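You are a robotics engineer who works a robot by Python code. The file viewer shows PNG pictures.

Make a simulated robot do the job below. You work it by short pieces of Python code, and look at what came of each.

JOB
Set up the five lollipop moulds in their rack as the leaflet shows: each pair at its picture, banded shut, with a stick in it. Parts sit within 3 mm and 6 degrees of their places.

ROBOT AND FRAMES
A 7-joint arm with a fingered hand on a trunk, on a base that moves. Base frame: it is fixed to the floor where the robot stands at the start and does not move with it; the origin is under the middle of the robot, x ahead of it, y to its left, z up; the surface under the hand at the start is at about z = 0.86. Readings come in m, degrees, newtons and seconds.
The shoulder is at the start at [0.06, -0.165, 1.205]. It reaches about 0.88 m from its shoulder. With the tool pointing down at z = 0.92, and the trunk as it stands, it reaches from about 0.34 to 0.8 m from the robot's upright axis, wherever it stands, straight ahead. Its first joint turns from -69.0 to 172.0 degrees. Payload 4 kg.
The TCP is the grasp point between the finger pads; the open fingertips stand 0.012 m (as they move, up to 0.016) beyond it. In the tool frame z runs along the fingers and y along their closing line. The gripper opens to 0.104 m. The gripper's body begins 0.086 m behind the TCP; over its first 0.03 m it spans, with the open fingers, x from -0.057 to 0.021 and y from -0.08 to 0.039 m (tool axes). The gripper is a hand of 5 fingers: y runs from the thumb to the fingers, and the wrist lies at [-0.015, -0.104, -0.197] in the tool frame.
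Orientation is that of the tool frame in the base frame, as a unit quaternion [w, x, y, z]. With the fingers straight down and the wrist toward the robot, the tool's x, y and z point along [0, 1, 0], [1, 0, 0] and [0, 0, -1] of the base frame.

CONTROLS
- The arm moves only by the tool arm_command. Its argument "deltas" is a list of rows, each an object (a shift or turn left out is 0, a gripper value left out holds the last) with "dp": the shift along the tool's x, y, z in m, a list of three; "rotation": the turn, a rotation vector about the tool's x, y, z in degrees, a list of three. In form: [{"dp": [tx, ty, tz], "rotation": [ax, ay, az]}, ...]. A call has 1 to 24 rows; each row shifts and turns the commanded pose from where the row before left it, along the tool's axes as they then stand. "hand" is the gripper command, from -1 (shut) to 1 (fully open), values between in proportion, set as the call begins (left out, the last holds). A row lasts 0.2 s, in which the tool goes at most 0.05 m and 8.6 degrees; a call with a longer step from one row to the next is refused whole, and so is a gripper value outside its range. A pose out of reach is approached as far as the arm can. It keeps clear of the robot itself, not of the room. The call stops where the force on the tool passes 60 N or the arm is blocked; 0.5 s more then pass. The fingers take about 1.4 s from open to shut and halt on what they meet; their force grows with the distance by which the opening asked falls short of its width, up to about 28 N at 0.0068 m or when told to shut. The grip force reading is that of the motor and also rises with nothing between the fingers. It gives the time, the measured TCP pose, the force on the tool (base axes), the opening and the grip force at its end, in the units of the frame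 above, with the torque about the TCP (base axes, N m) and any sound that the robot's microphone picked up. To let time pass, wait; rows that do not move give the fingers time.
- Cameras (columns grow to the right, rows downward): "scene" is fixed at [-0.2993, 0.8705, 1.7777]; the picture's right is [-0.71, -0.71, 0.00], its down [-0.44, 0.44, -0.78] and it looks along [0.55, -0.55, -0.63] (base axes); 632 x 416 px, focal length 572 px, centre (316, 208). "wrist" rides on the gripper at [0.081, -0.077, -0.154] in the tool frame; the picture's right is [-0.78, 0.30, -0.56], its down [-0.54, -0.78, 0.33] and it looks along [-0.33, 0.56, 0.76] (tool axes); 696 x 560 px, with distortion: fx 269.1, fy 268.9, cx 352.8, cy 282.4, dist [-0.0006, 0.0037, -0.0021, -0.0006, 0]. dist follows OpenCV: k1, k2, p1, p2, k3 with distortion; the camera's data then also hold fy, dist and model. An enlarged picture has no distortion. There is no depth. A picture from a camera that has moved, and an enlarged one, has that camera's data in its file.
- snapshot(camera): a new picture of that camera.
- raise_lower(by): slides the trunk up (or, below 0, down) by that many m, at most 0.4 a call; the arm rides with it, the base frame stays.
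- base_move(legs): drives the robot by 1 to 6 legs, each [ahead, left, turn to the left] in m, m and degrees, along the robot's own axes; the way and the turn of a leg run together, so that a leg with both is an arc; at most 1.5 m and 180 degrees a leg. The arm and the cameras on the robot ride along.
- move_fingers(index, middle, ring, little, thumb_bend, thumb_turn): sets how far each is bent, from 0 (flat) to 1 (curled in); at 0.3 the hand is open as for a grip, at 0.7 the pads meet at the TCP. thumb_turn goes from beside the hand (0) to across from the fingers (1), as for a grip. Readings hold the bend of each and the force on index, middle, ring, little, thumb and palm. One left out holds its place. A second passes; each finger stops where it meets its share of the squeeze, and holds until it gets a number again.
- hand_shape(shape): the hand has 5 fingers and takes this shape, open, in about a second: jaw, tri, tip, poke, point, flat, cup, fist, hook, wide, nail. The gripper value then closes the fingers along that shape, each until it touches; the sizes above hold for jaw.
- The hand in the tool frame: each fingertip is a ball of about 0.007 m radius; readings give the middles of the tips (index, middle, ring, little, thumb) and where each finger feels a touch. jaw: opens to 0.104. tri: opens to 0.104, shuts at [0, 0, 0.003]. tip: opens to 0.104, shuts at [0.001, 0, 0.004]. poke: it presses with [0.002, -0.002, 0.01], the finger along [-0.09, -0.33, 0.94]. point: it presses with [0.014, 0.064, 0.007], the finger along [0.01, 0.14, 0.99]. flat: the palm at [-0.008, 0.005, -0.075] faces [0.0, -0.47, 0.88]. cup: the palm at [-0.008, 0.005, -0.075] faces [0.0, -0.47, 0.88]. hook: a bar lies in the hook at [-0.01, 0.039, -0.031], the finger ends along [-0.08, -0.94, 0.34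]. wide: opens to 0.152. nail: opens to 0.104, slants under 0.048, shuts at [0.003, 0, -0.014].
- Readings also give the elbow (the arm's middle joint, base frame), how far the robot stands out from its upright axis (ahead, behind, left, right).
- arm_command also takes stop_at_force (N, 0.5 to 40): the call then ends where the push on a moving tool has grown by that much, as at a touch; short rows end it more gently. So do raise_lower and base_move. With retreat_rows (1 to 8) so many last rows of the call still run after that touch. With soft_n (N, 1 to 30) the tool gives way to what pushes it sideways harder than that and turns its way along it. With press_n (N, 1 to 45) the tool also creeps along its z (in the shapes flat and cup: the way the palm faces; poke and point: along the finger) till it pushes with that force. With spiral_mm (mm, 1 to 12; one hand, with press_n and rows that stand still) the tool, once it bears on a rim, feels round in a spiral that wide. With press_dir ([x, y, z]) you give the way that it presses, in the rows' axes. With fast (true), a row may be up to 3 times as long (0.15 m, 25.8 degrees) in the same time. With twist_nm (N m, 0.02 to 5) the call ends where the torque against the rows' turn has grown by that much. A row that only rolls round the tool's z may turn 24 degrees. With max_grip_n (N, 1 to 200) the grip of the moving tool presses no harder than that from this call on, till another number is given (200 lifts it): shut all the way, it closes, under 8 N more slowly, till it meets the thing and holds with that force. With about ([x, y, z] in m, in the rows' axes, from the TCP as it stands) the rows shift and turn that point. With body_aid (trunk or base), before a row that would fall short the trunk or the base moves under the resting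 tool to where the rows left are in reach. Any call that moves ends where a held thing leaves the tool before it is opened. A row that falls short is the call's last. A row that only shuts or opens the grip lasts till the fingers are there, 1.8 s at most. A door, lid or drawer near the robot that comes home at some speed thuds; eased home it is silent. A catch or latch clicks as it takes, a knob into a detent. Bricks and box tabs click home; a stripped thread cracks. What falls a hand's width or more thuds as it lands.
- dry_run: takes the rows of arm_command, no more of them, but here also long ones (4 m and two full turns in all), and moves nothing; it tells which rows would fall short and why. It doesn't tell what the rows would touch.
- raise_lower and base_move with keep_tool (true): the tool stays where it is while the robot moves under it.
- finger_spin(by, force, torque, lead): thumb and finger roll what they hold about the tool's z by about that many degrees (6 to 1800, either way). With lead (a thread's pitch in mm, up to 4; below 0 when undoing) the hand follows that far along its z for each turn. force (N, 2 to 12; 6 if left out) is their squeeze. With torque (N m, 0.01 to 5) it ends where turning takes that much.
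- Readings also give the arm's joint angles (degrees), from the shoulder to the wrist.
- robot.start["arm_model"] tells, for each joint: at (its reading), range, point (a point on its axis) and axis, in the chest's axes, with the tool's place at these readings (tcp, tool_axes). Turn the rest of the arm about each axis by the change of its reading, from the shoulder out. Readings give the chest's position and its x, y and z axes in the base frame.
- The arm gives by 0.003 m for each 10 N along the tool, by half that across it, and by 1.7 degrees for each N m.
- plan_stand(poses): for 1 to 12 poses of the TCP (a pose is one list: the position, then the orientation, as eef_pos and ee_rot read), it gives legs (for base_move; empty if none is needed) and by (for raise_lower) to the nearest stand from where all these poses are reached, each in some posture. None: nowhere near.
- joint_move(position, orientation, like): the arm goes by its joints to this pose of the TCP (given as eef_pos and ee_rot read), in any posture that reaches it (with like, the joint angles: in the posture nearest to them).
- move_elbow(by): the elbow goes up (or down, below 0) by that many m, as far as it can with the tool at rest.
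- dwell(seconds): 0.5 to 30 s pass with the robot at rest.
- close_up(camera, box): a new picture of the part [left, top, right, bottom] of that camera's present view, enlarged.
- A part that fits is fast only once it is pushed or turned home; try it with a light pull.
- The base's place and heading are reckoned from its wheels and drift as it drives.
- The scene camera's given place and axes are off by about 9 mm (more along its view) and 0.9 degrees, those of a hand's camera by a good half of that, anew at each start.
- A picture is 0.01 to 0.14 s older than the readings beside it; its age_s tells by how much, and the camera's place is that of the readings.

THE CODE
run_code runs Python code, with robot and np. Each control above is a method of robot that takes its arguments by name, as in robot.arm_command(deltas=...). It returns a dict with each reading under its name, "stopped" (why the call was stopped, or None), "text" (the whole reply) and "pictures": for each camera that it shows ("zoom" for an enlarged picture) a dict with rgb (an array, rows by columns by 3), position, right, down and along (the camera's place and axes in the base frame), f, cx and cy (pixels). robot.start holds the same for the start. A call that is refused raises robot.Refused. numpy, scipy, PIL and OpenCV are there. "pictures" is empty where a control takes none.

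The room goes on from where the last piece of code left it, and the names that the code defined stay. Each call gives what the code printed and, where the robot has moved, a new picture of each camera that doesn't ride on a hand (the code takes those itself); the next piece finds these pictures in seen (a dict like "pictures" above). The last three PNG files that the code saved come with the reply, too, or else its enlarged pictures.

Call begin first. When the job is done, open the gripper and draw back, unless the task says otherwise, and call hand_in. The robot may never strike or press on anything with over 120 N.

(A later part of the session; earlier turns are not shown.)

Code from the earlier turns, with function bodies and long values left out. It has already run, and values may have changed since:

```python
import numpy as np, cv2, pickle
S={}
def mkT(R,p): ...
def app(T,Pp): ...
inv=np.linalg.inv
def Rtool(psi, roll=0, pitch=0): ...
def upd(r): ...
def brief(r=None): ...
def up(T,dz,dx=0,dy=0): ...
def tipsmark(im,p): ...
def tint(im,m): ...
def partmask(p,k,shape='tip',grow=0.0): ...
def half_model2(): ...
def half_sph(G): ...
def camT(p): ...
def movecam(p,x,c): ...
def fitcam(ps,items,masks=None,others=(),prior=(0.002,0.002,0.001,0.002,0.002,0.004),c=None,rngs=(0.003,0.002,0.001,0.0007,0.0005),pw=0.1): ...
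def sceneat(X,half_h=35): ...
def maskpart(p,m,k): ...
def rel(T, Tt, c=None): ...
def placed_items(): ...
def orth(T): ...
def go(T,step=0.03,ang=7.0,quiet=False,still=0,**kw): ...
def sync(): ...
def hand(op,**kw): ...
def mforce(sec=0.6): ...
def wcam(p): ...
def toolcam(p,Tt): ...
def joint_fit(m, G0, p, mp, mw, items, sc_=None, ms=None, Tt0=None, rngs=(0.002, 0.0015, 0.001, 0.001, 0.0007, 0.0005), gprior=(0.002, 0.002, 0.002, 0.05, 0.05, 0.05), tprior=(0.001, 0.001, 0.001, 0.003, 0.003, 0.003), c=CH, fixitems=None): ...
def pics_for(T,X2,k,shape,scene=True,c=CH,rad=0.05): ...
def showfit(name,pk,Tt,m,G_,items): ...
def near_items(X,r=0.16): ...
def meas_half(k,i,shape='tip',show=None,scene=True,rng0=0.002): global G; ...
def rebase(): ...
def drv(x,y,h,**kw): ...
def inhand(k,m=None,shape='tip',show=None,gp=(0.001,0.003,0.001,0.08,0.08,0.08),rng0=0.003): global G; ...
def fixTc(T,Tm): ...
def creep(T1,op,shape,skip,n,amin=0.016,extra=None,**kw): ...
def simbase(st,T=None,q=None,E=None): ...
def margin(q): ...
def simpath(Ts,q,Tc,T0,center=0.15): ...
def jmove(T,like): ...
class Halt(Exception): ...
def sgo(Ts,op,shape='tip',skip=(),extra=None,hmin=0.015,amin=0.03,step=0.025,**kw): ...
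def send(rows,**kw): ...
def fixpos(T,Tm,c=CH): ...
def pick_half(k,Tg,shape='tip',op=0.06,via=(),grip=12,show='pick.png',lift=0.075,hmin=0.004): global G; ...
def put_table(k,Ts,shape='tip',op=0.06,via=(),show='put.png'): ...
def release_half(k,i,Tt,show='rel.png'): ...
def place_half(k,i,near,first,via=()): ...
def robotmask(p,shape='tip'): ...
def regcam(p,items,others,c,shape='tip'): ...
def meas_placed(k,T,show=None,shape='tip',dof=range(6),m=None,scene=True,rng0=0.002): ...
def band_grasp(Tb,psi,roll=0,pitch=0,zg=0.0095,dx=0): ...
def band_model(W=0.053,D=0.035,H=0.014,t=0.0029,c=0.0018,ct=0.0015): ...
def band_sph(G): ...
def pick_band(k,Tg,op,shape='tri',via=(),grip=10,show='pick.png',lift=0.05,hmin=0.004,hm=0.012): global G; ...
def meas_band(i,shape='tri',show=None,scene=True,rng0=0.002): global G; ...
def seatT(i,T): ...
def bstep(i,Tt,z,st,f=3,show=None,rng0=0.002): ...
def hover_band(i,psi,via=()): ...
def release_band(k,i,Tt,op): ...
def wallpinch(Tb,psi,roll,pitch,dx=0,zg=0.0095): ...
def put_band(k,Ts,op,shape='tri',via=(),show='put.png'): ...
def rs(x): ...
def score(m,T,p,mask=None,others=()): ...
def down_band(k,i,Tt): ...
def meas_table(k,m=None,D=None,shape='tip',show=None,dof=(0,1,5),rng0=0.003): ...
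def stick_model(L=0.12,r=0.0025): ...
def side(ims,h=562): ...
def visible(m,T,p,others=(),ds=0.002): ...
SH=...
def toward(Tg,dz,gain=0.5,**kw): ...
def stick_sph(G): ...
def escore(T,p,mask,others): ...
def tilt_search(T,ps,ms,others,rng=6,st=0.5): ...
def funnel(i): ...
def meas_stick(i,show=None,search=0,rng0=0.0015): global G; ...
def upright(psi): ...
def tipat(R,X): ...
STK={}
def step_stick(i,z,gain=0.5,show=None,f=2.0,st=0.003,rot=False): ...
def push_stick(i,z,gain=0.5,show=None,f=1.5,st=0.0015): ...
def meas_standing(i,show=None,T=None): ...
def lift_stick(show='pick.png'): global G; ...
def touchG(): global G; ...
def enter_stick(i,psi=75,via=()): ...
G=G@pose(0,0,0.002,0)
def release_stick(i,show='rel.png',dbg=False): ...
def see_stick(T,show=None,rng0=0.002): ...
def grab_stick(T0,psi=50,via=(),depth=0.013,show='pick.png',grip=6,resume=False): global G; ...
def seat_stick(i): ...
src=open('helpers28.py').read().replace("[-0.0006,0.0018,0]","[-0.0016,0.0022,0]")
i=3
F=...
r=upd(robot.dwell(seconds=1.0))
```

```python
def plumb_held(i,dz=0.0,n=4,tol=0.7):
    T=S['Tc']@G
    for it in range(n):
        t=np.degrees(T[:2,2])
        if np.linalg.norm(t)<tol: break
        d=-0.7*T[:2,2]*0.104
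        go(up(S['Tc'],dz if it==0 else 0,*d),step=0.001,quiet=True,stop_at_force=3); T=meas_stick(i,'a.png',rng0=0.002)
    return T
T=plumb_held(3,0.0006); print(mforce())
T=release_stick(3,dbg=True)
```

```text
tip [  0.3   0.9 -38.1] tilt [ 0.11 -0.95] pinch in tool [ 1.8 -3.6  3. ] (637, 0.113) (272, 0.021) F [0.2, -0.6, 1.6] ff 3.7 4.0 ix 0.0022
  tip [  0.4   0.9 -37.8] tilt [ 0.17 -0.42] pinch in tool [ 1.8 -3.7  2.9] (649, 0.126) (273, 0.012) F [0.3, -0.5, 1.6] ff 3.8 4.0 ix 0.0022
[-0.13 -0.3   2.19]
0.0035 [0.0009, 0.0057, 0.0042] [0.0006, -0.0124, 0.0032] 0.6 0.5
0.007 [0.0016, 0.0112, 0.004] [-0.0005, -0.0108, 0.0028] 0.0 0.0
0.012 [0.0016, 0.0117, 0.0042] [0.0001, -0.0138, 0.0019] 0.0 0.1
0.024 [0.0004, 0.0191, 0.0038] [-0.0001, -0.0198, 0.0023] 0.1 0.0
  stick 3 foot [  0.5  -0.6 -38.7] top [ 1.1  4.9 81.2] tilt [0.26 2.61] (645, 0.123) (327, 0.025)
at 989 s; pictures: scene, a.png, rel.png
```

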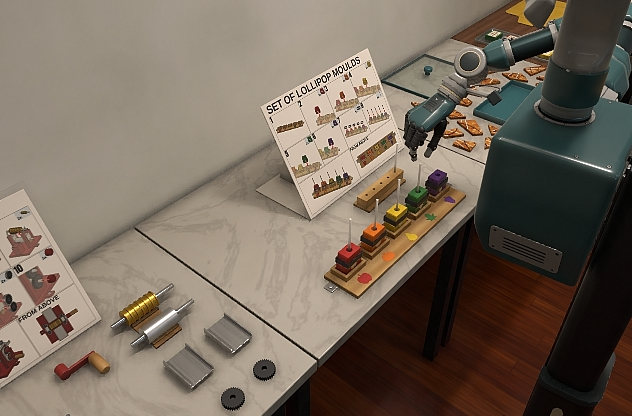

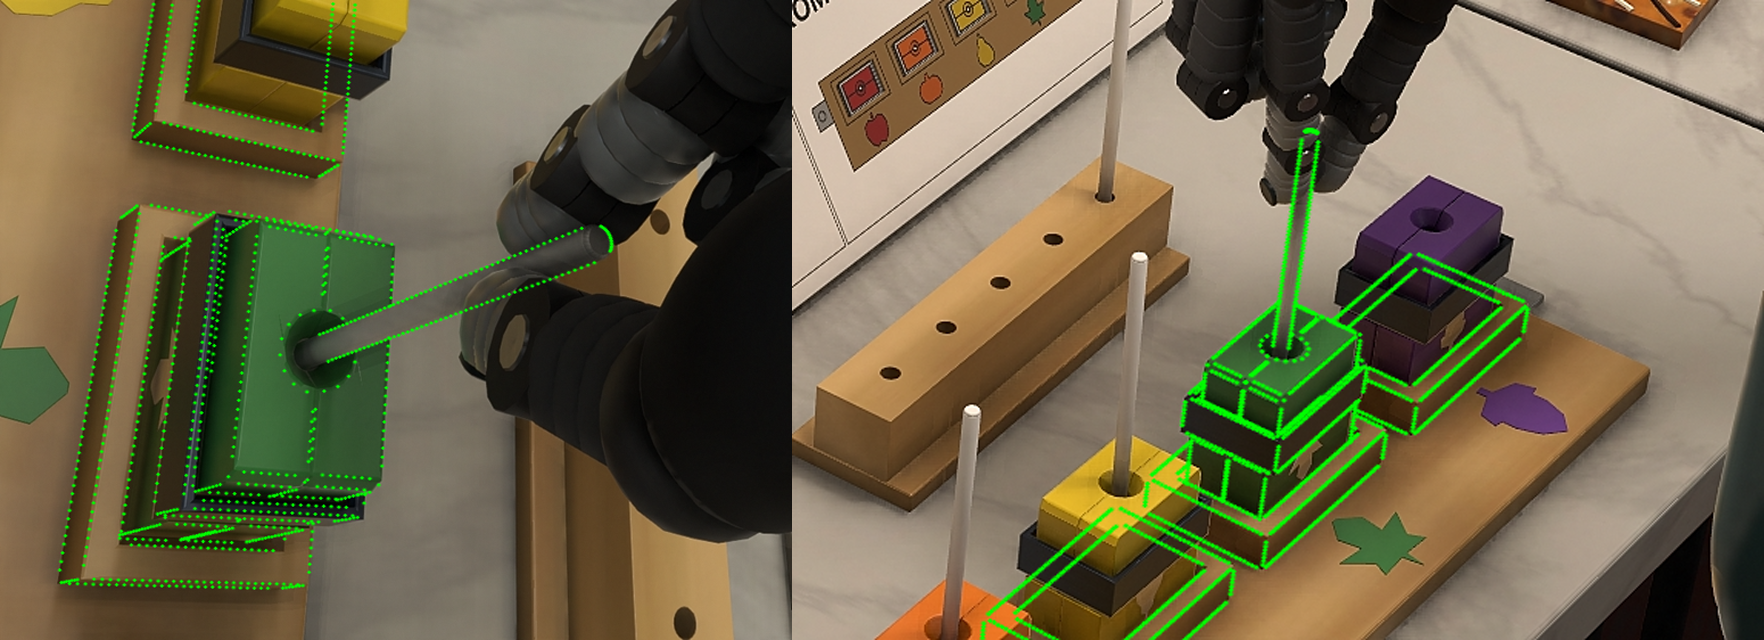

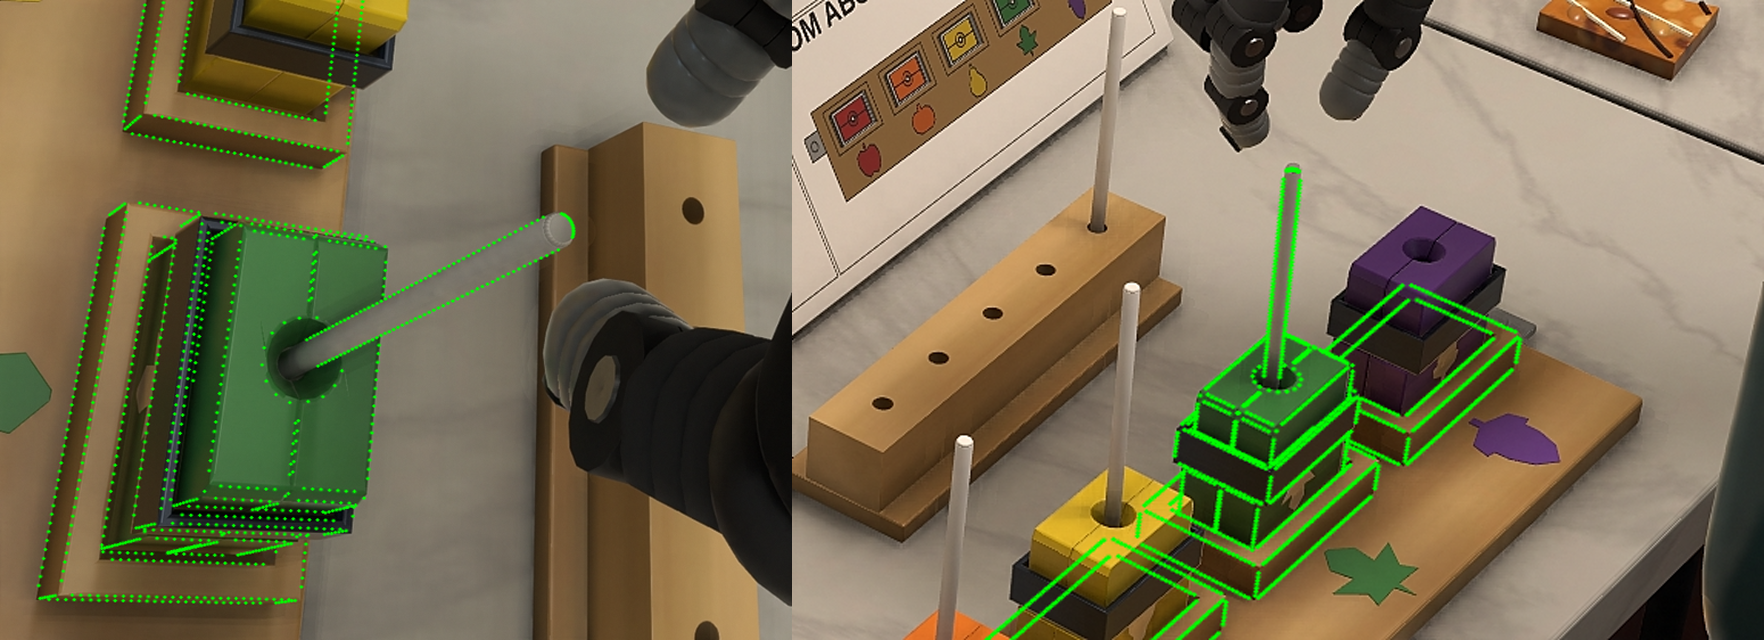

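```python
src='''
def release_stick(i,show='rel.png',dbg=False):
    r=hand(0.024)
    r=go(up(S['Tc'],0.036),step=0.006,quiet=True,stop_at_force=3)
    return meas_standing(i,show)
'''
open('helpers27.py','w').write(src); exec(src)
go(up(S['Tc'],0.025),step=0.012,quiet=True); sync()
grab_stick(SH[4]); lift_stick('b.png'); print(S['r']['fingertips'][0],S['r']['fingertips'][4],S['r']['touch'])
```

```text
sgo hand 16 arm 144 (now 145) q [ 20.  83. -32. 102. 102. -48. -35.]
  stick top in tool [ 1.1 -1.7 26.1] 437 z read-cmd 0.0
  stick top in tool [ 2.7 -4.5 15. ] 429 z read-cmd 2.0
  stick top in tool [ 3.8 -3.9  5. ] 430 z read-cmd 0.5
  stick top in tool [ 2.7 -2.9 -5. ] 430 z read-cmd 0.9
  stick top in tool [  2.6  -3.7 -13. ] 435 z read-cmd 1.2
  stick top in tool [  2.1  -2.9 -10. ] 427 z read-cmd 1.0
t 1000.8 p [ 411.4 -156.8  974.1] psi 49.8 z [-0.001 -0.004 -1.   ] F [0.6, 0.2, -0.3] open 0.0 ff [6.1, 0.1, 0.0, 0.0, 5.9, 0.0]  
[0.0013, 0.0065, 0.0041] [-0.0005, -0.009, 0.0032] [[0.0008, 0.0012, 0.004], None, None, None, [0.0015, -0.0033, 0.0026]]
t 1004.1 p [ 410.  -155.9 1024.1] psi 50.1 z [-0.003 -0.007 -1.   ] F [0.9, -0.1, -0.4] open 0.0 ff [5.9, 0.0, 0.1, 0.1, 5.9, 0.1]  
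  hangs [409.2 -162.8 914.0] yaw -0.06 tilt(zx,zy) 0.65 2.80
[0.0013, 0.0065, 0.0041] [-0.0005, -0.009, 0.0032] [[0.001, 0.0013, 0.0035], None, None, None, [0.001, -0.0029, 0.0034]]
at 1004 s; pictures: scene, pick.png, b.png
```

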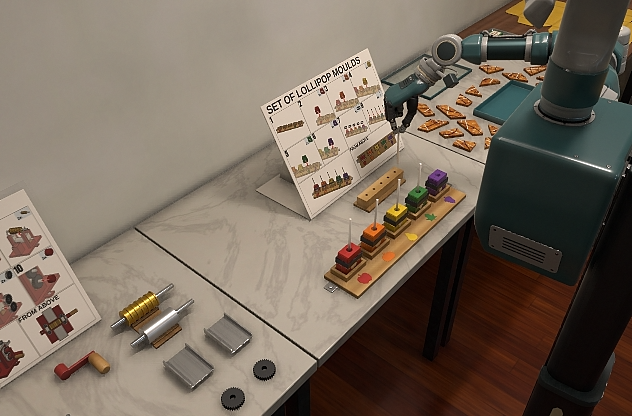

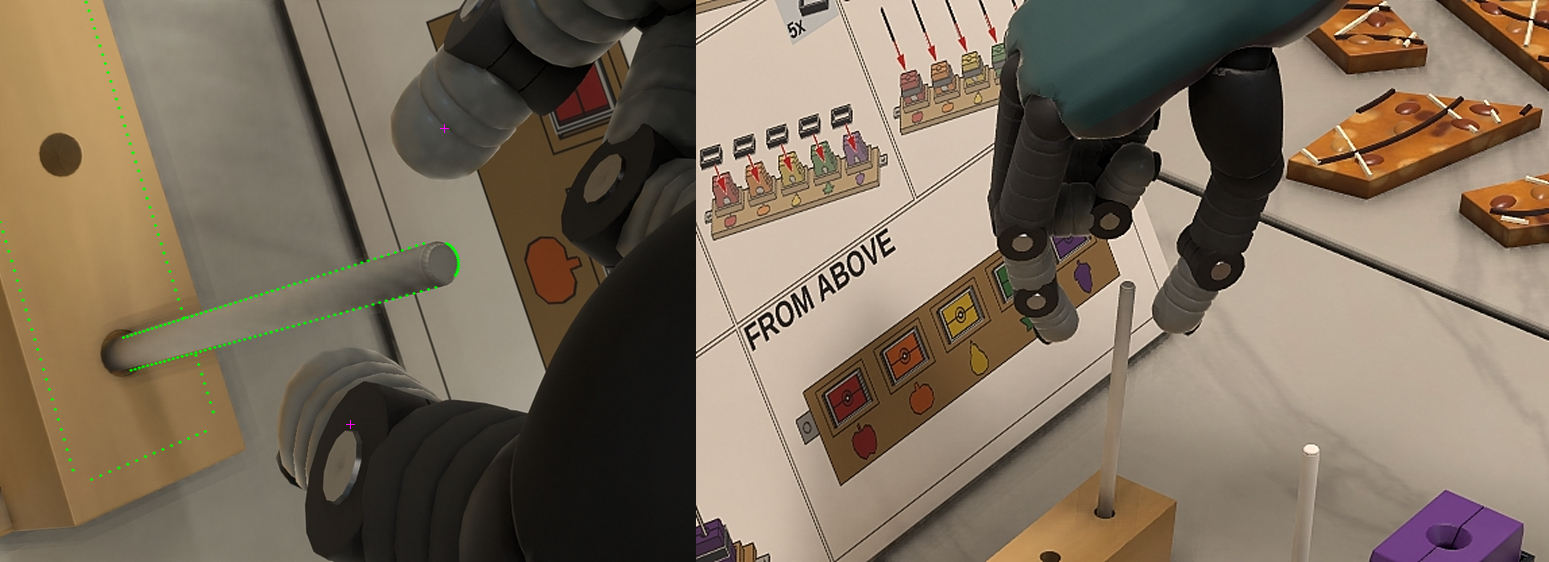

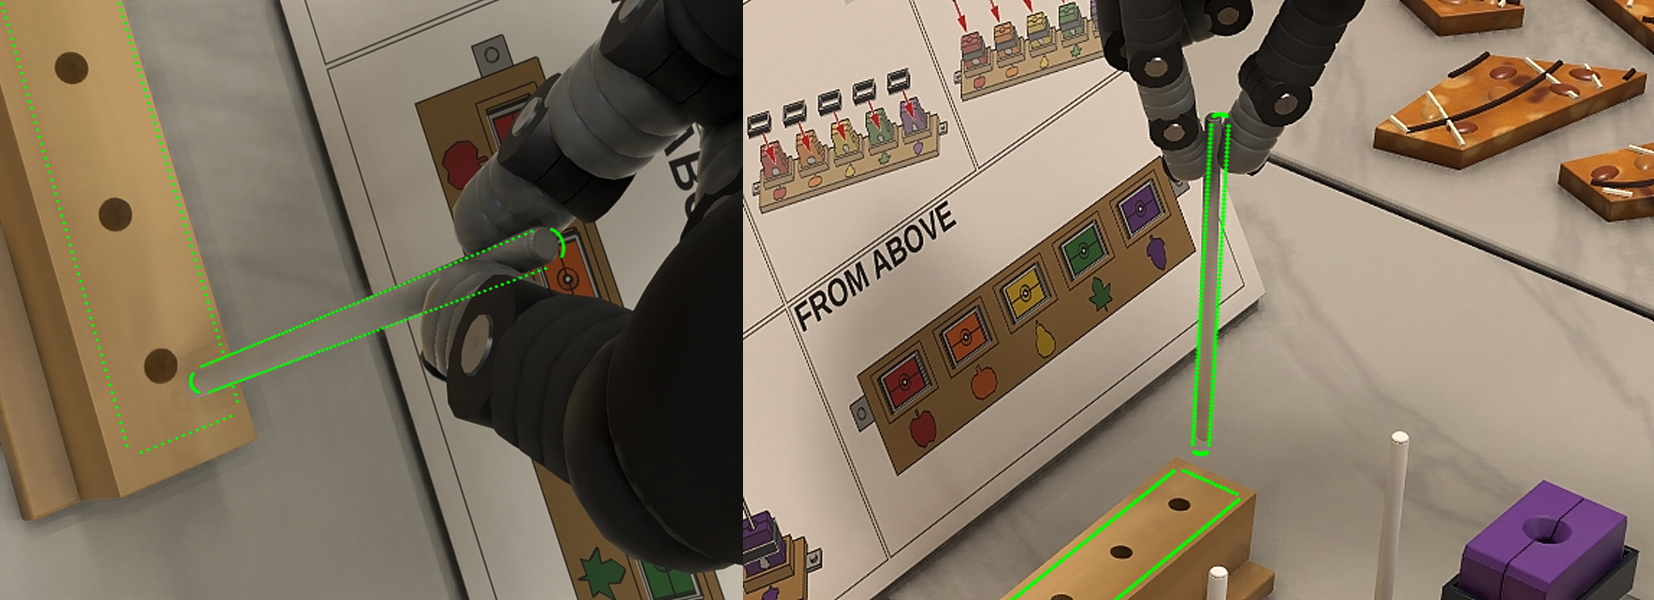

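```python
enter_stick(4)
```

```text
sgo hand 20 arm 216 (now 219) q [ 29. 107. -51. 111. 141. -52. -80.]
  tip [-2.  -2.4 24.6] tilt [0.89 1.65] pinch in tool [ 1.5 -0.8  6.6] (744, 0.102) (330, 0.028) F [-0.6, -0.5, 0.1] ff 5.8 5.9 ix 0.0013
  tip [-2.1 -2.9  8.7] tilt [0.47 0.18] pinch in tool [ 2.1 -1.5  7.7] (726, 0.094) (363, 0.039) F [-0.2, 0.7, -0.8] ff 5.8 5.9 ix 0.0013
  tip [-1.2 -1.9  5. ] tilt [0.48 0.19] pinch in tool [ 2.3 -1.5  5.2] (718, 0.089) (372, 0.025) F [0.8, 0.4, 1.7] ff 5.9 5.8 ix 0.0013
  tip [-1.1 -0.8  5.9] tilt [0.37 0.39] pinch in tool [ 2.  -1.4  6.4] (720, 0.102) (373, 0.03) F [-0.4, 0.1, 0.0] ff 5.9 5.9 ix 0.0013
  tip [ -0.4  -1.3 -11.2] tilt [0.49 0.22] pinch in tool [ 2.  -1.4  7. ] (708, 0.095) (320, 0.012) F [-0.6, 0.4, -0.4] ff 5.9 6.0 ix 0.0013
  tip [  0.1  -0.5 -16.4] tilt [0.54 0.16] pinch in tool [ 1.4 -0.7  6.3] (699, 0.108) (311, 0.04) F [-0.1, 0.9, -0.2] ff 5.9 6.0 ix 0.0013
  tip [ -0.5  -0.1 -33. ] tilt [0.32 0.8 ] pinch in tool [ 2.1 -1.6  7.5] (680, 0.109) (279, 0.026) F [0.3, -0.1, 0.7] ff 5.9 5.9 ix 0.0013
at 1015 s; pictures: scene, a.png, b.png
```

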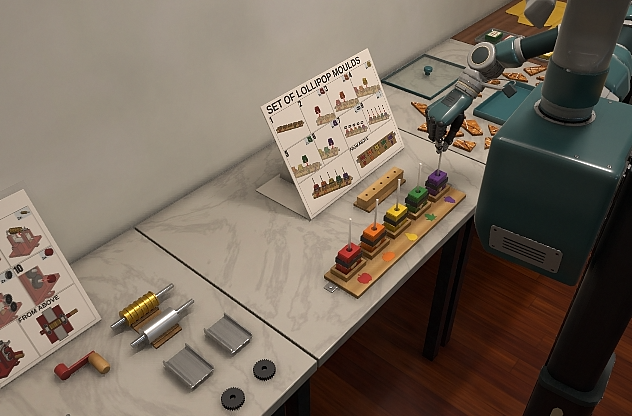

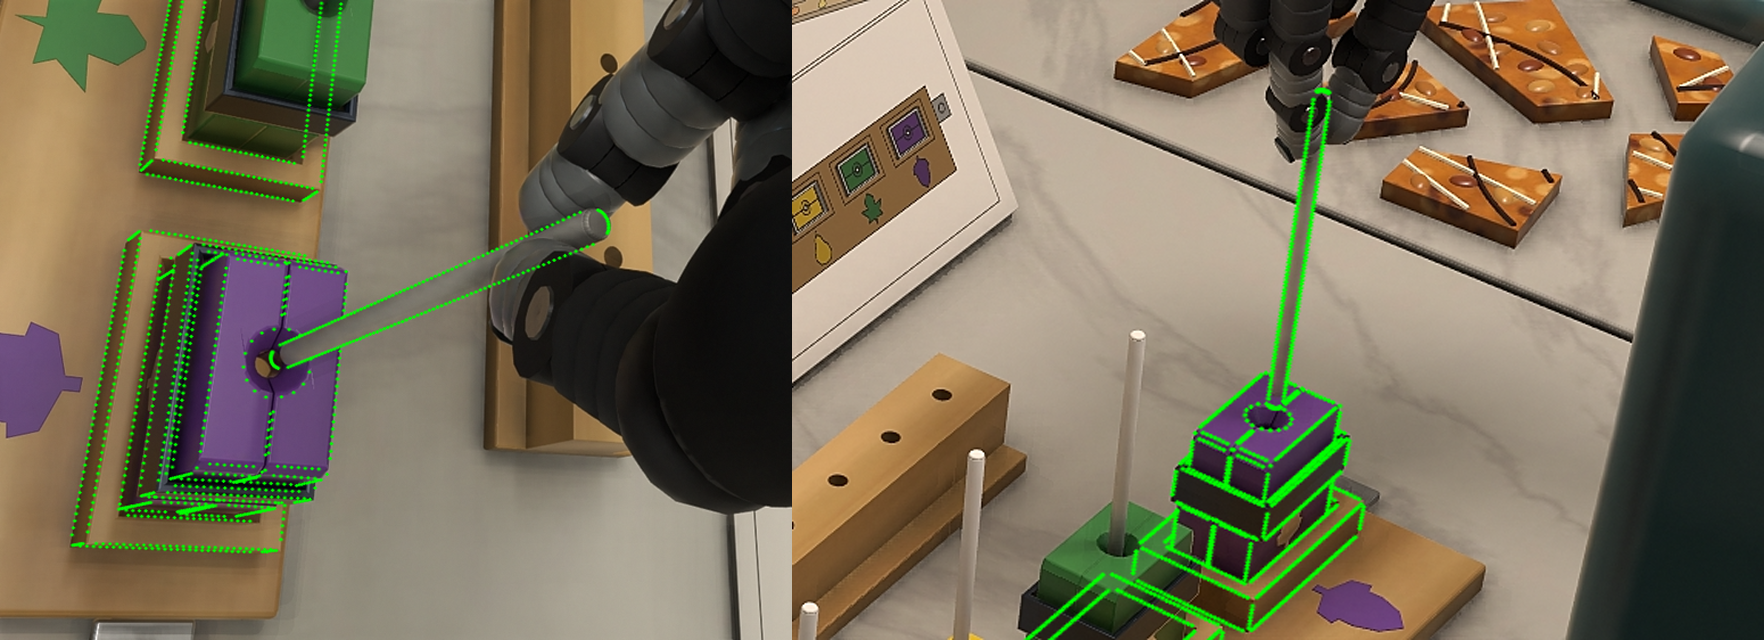

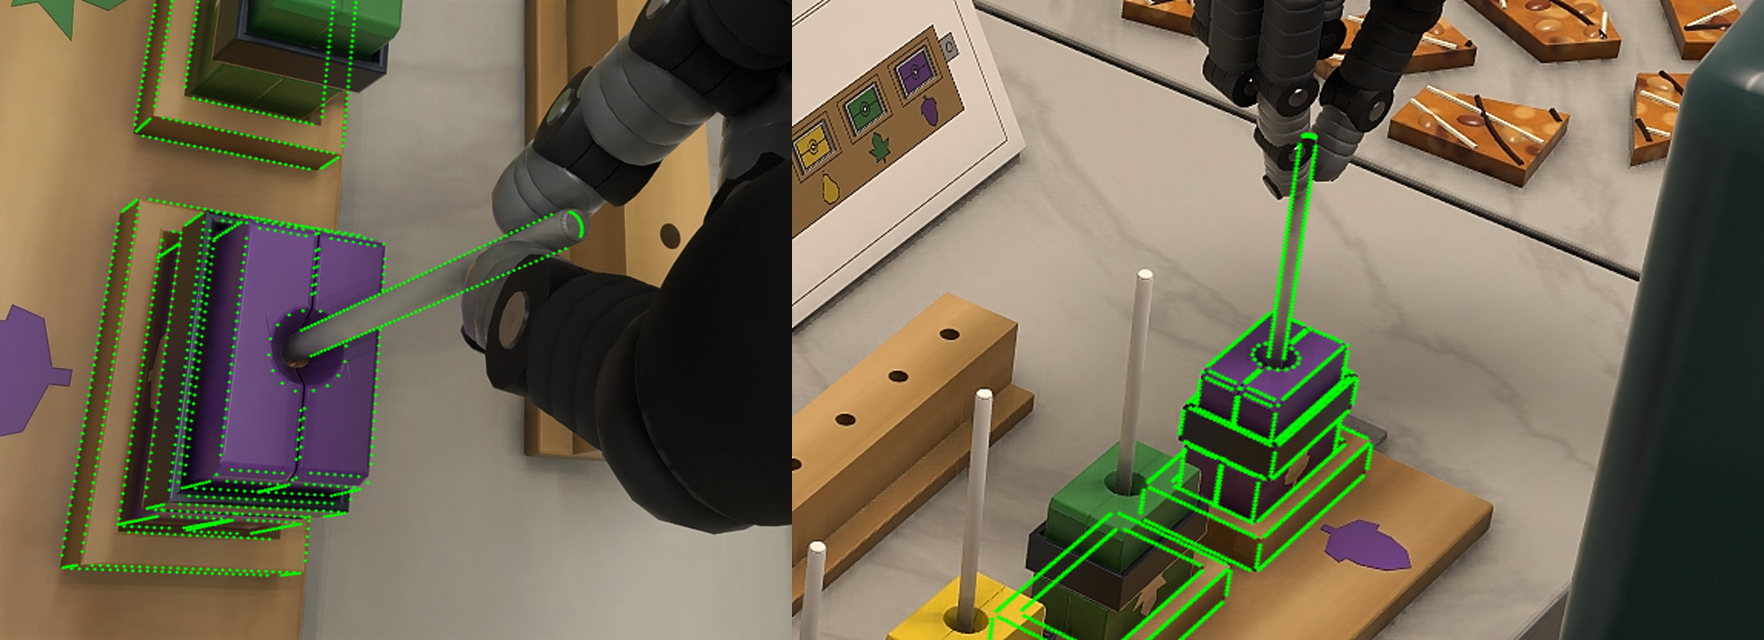

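```python
i=4
for it in range(3):
    r,T=push_stick(i,-0.0415,0.5,'a.png',f=2.0,st=0.0012); F=mforce(0.6); print('  F',F)
    if F[2]>0.6: break
T=plumb_held(4); print(mforce())
T=release_stick(4)
```

```text
t 1017.2 p [ 296.2 -179.7 1004.5] psi 75.1 z [ 0.004  0.068 -0.998] F [-0.6, -0.2, 0.7] open 0.0 ff [6.3, 0.1, 0.1, 0.0, 6.3, 0.0] STOP stopped in row 8: the force on the tool changed by as much as was asked; the commanded pose now lies on the row's line, as far along as the tool got 
  tip [ -0.2  -0.1 -38.8] tilt [0.35 0.43] pinch in tool [ 2.  -1.3  7.5] (663, 0.106) (266, 0.013) F [-0.6, -0.2, 0.7] ff 6.3 6.3 ix 0.0013
  F [ 0.25 -0.18  1.61]
[-0.2  -0.03  1.1 ]
  stick 4 foot [ -0.2   0.2 -35.7] top [ 0.2 -0.4 84.3] tilt [ 0.16 -0.32] (670, 0.097) (337, 0.024)
at 1022 s; pictures: scene, a.png, rel.png
```

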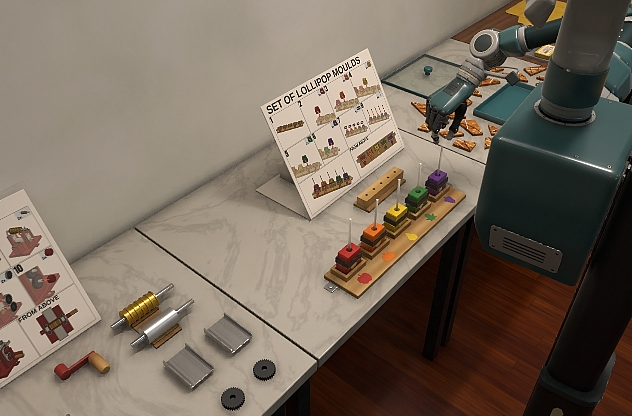

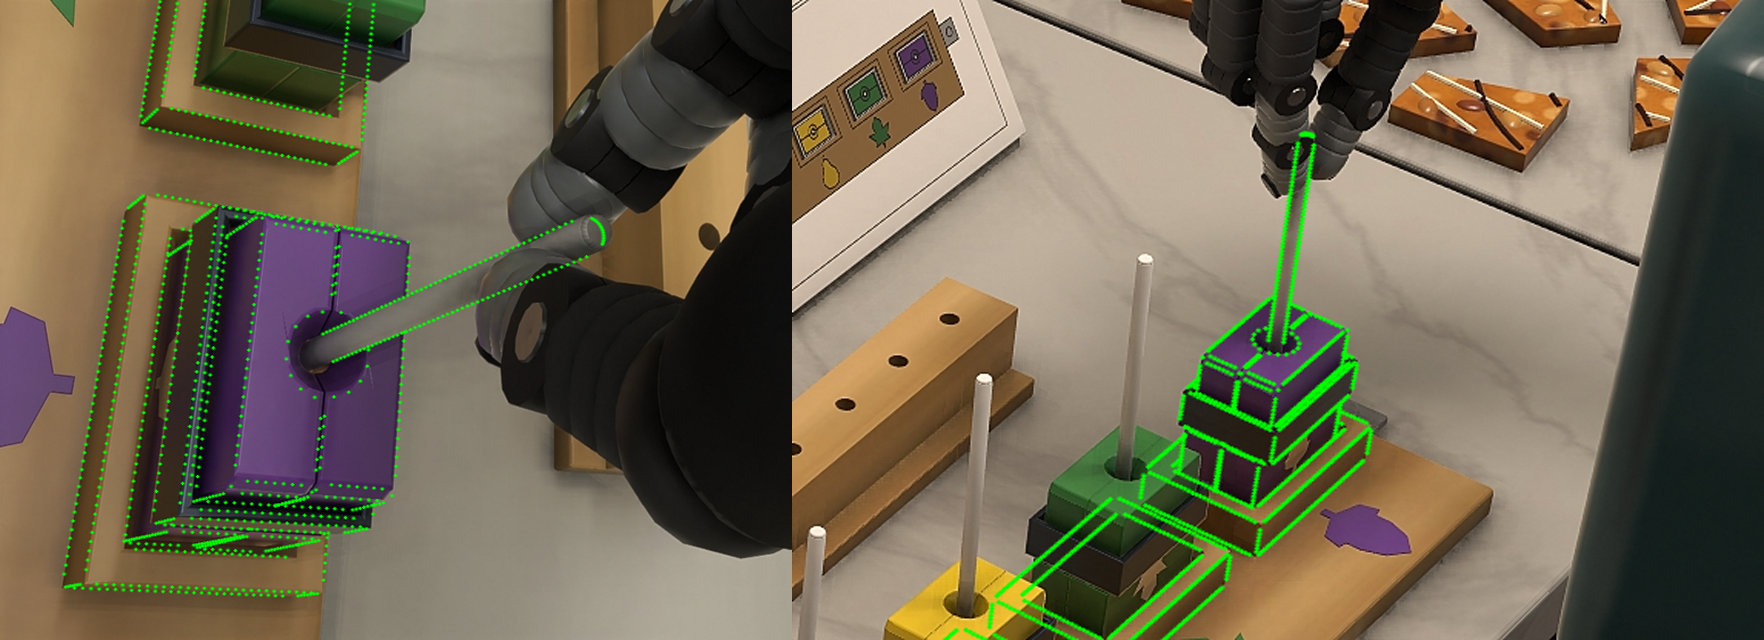

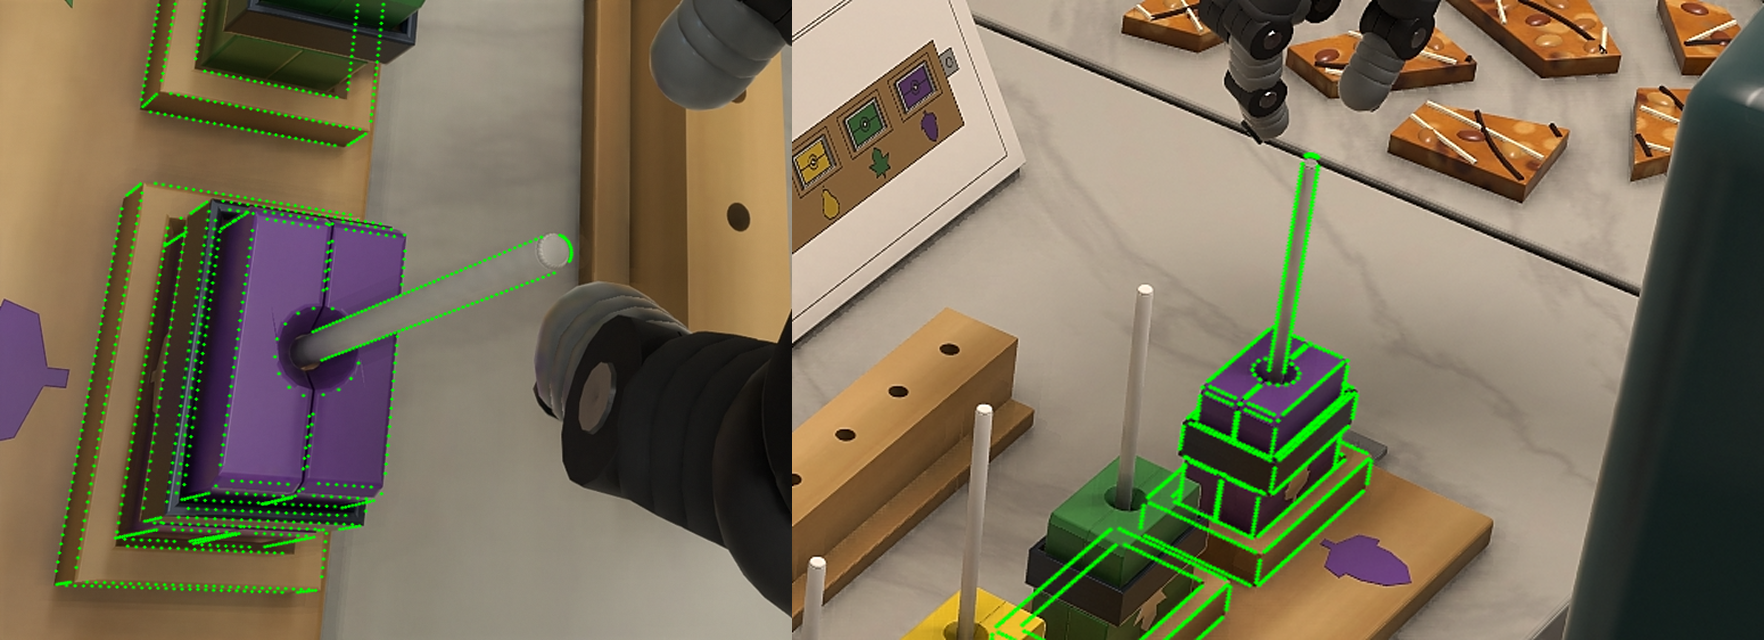

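```python
src=open('helpers24.py').read().split('def release_stick')[0].replace("T=bb[1]; STK['s%d'%i]=T","T=bb[1]; STK['s%d'%i]=T; S['Tv']=p['T']")
src+='''
def around_stick(i,psi=75,via=()):
    global G
    k='s%d'%i; R=Rtool(psi)
    def tgt():
        c=app(STK[k],[0,0,0.104]); c[2]=funnel(i)[2]+0.0665; lean=R.T@(np.r_[c[:2]-funnel(i)[:2],0])
        return mkT(R,c-R@np.array([0.0012,-0.002+0.4*lean[1],0.003]))
    Tg=tgt(); sgo(list(via)+[up(Tg,0.06),up(Tg,0.042)],0.024,hmin=0.012); sync()
    meas_standing(i); rebase()
    for dz,g in [(0.028,0.5),(0.017,0.5),(0.007,0.6),(0.0,0.6)]:
        toward(tgt(),dz,g,step=0.004,stop_at_force=2.5); meas_standing(i,'a.png'); rebase(); e=rel(S['Tc'],tgt()); print('   e',e)
        if max(abs(e[0]),abs(e[1]))>5: raise Halt('off')
    for it in range(4):
        if abs(e[0])<0.9 and abs(e[1])<1.5: break
        toward(tgt(),0.002 if it%2==0 else 0,0.6,step=0.002,stop_at_force=2.5); meas_standing(i,'a.png'); rebase(); e=rel(S['Tc'],tgt()); print('   e',e)
    if abs(e[0])>1.3: raise Halt('not centred')
def regrip_stick(i):
    global G
    k='s%d'%i
    send([{},{},{}],hand=-1,max_grip_n=6); r=upd(robot.dwell(seconds=1.2)); brief(); print(r['fingertips'][0],r['fingertips'][4],r.get('touch'))
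    T=meas_standing(i,'b.png'); rebase(); G=inv(S['Tc'])@T; del STK[k]
'''
open('helpers30.py','w').write(src); exec(src)
go(up(S['Tc'],0.02),step=0.012,quiet=True); sync()
around_stick(3)
```

```text
sgo hand 22 arm 134 (now 134) q [ 23.  98. -41. 123. 117. -44. -53.]
  stick 3 foot [  0.5  -0.2 -35.3] top [ 0.3  6.1 84.5] tilt [-0.08  3.01] (659, 0.115) (323, 0.023)
  stick 3 foot [  0.6  -0.4 -36.5] top [ 1.2  4.7 83.4] tilt [0.27 2.45] (659, 0.112) (324, 0.018)
   e [ -1.38   0.43 -28.34  -0.13   0.1   -0.14]
  stick 3 foot [  0.5  -0.2 -35.6] top [ 0.5  5.8 84.3] tilt [-0.02  2.89] (662, 0.127) (335, 0.023)
   e [  0.1   -0.31 -16.64   0.23  -0.28   0.04]
  stick 3 foot [  0.5  -0.2 -35.6] top [ 0.4  5.8 84.3] tilt [-0.04  2.88] (662, 0.134) (346, 0.028)
   e [-0.32  0.48 -7.85 -0.08  0.21 -0.03]
  stick 3 foot [  0.6  -0.5 -38.6] top [ 1.3  4.4 81.3] tilt [0.36 2.36] (660, 0.096) (345, 0.016)
   e [ 0.07 -0.2   0.3  -0.31  0.25 -0.15]
at 1029 s; pictures: scene, a.png
```

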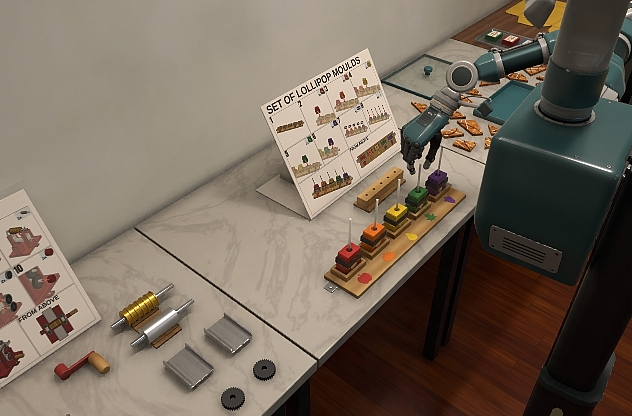

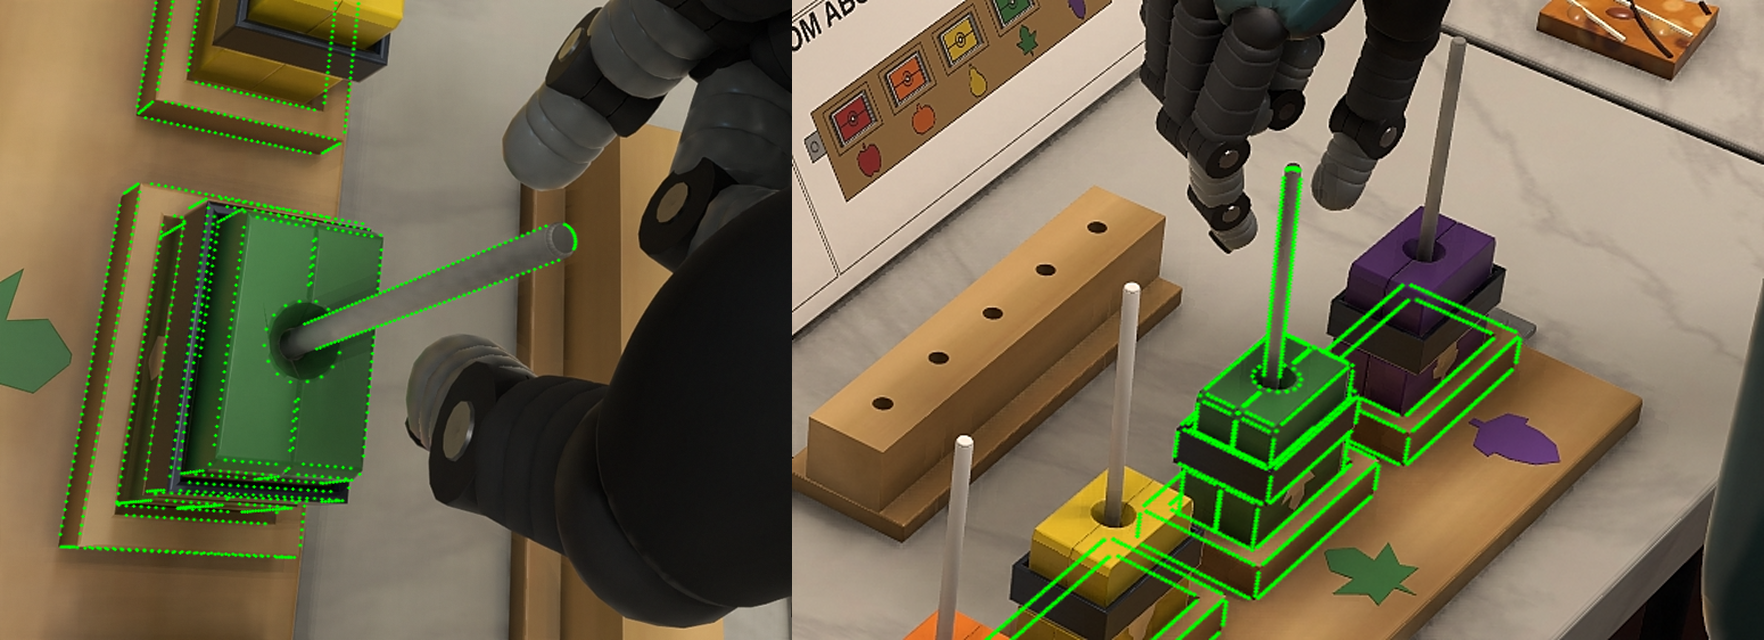

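```python
regrip_stick(3); print(mforce())
T=plumb_held(3,tol=0.6); F=mforce(); print(F)
```

```text
t 1031.9 p [ 290.5  -87.7 1000.4] psi 75.2 z [-0.012  0.004 -1.   ] F [0.1, -0.5, -0.2] open 0.002 ff [5.2, 0.1, 0.0, 0.0, 5.6, 0.0]  
[0.001, 0.0078, 0.0043] [0.0001, -0.0085, 0.0025] [[0.0011, 0.0025, 0.0035], None, None, None, [-0.0001, -0.0025, 0.0028]]
  stick 3 foot [  0.4  -0.3 -35.6] top [ 1.4  5.5 84.3] tilt [0.48 2.78] (647, 0.1) (286, 0.019)
[ 0.38 -0.35  0.45]
  tip [ -0.3  -0.1 -35.8] tilt [0.52 1.27] pinch in tool [1.1 0.5 0.6] (657, 0.125) (282, 0.039) F [-0.4, -0.5, 0.2] ff 5.4 5.3 ix 0.001
  tip [ -0.3  -0.  -35.8] tilt [0.38 0.67] pinch in tool [0.9 0.7 1. ] (658, 0.135) (282, 0.022) F [-0.8, 0.6, 0.2] ff 5.5 5.4 ix 0.001
  tip [ -0.5   0.5 -35.8] tilt [ 0.43 -0.24] pinch in tool [0.6 0.9 1.5] (653, 0.127) (281, 0.035) F [0.4, 0.1, 0.7] ff 5.6 5.3 ix 0.001
[0.31 0.35 0.22]
at 1036 s; pictures: scene, b.png, a.png
```

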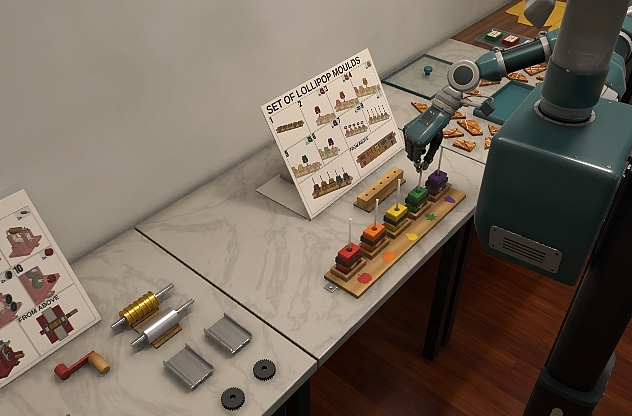

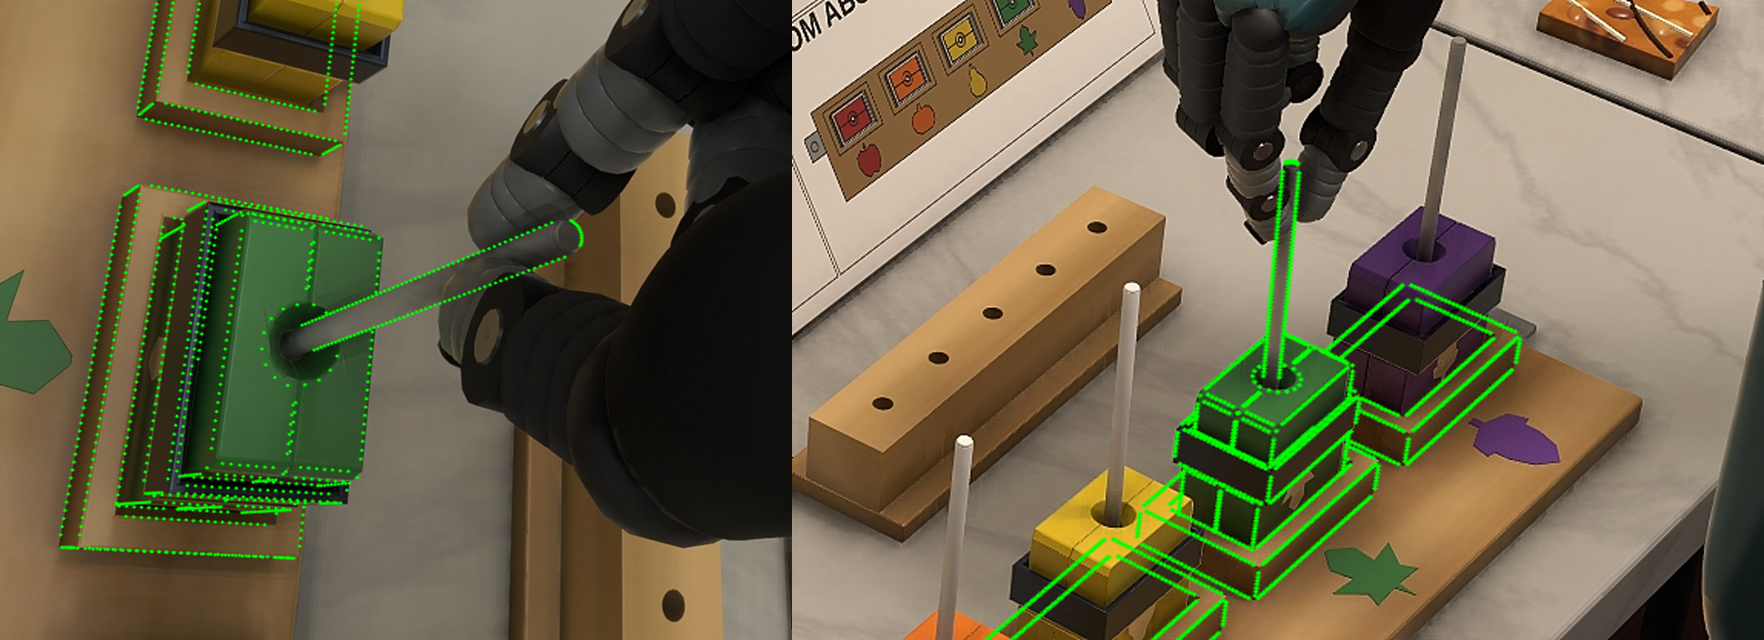

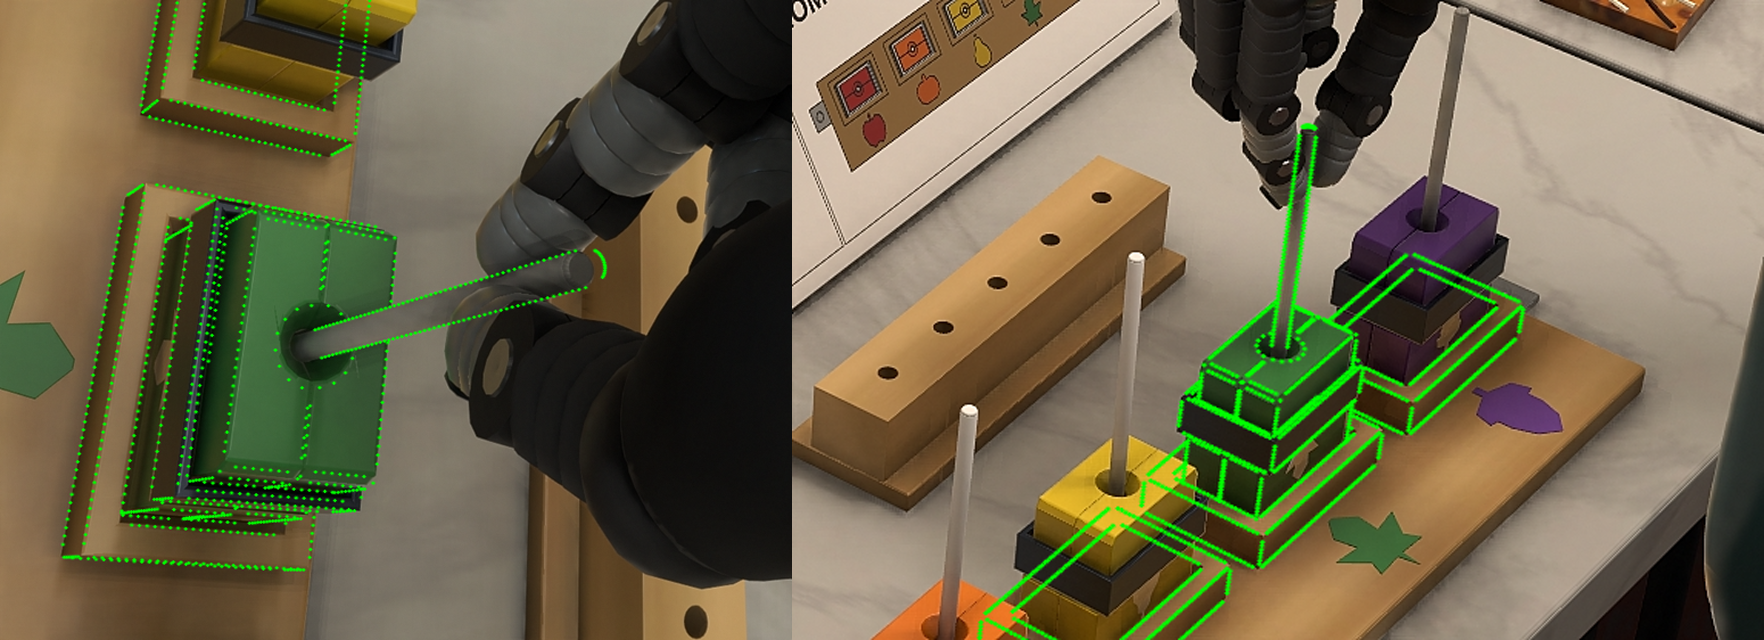

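```python
T=release_stick(3)
go(up(S['Tc'],0.02),step=0.012,quiet=True); sync()
around_stick(2)
```

```text
stick 3 foot [ -0.3   0.6 -35.5] top [-1.2  2.3 84.5] tilt [-0.44  0.83] (660, 0.119) (332, 0.023)
  sgo hand 19 arm 133 (now 134) q [ 22.  79. -31. 129.  92. -56. -26.]
  stick 2 foot [ -0.4   0.5 -37.1] top [ 4.6 -2.5 82.8] tilt [ 2.39 -1.43] (632, 0.068) (328, 0.015)
  stick 2 foot [ -0.4   0.4 -37. ] top [ 4.8 -2.6 82.8] tilt [ 2.47 -1.44] (649, 0.071) (349, 0.02)
   e [ -0.78   0.33 -28.58  -0.04   0.05   0.29]
  stick 2 foot [ -0.3   0.5 -37.1] top [ 4.6 -2.5 82.8] tilt [ 2.35 -1.43] (655, 0.08) (349, 0.017)
   e [  0.4   -0.72 -17.03   0.24  -0.1   -0.03]
  stick 2 foot [ -0.4   0.5 -37. ] top [ 4.6 -2.4 82.8] tilt [ 2.37 -1.41] (660, 0.086) (348, 0.018)
   e [-0.61  0.47 -7.55  0.29 -0.11 -0.  ]
  stick 2 foot [ -0.5   0.4 -36.9] top [ 4.7 -2.5 82.9] tilt [ 2.49 -1.38] (666, 0.083) (349, 0.013)
   e [-0.12  0.11  0.48 -0.18  0.21 -0.06]
at 1046 s; pictures: scene, rel.png, a.png
```

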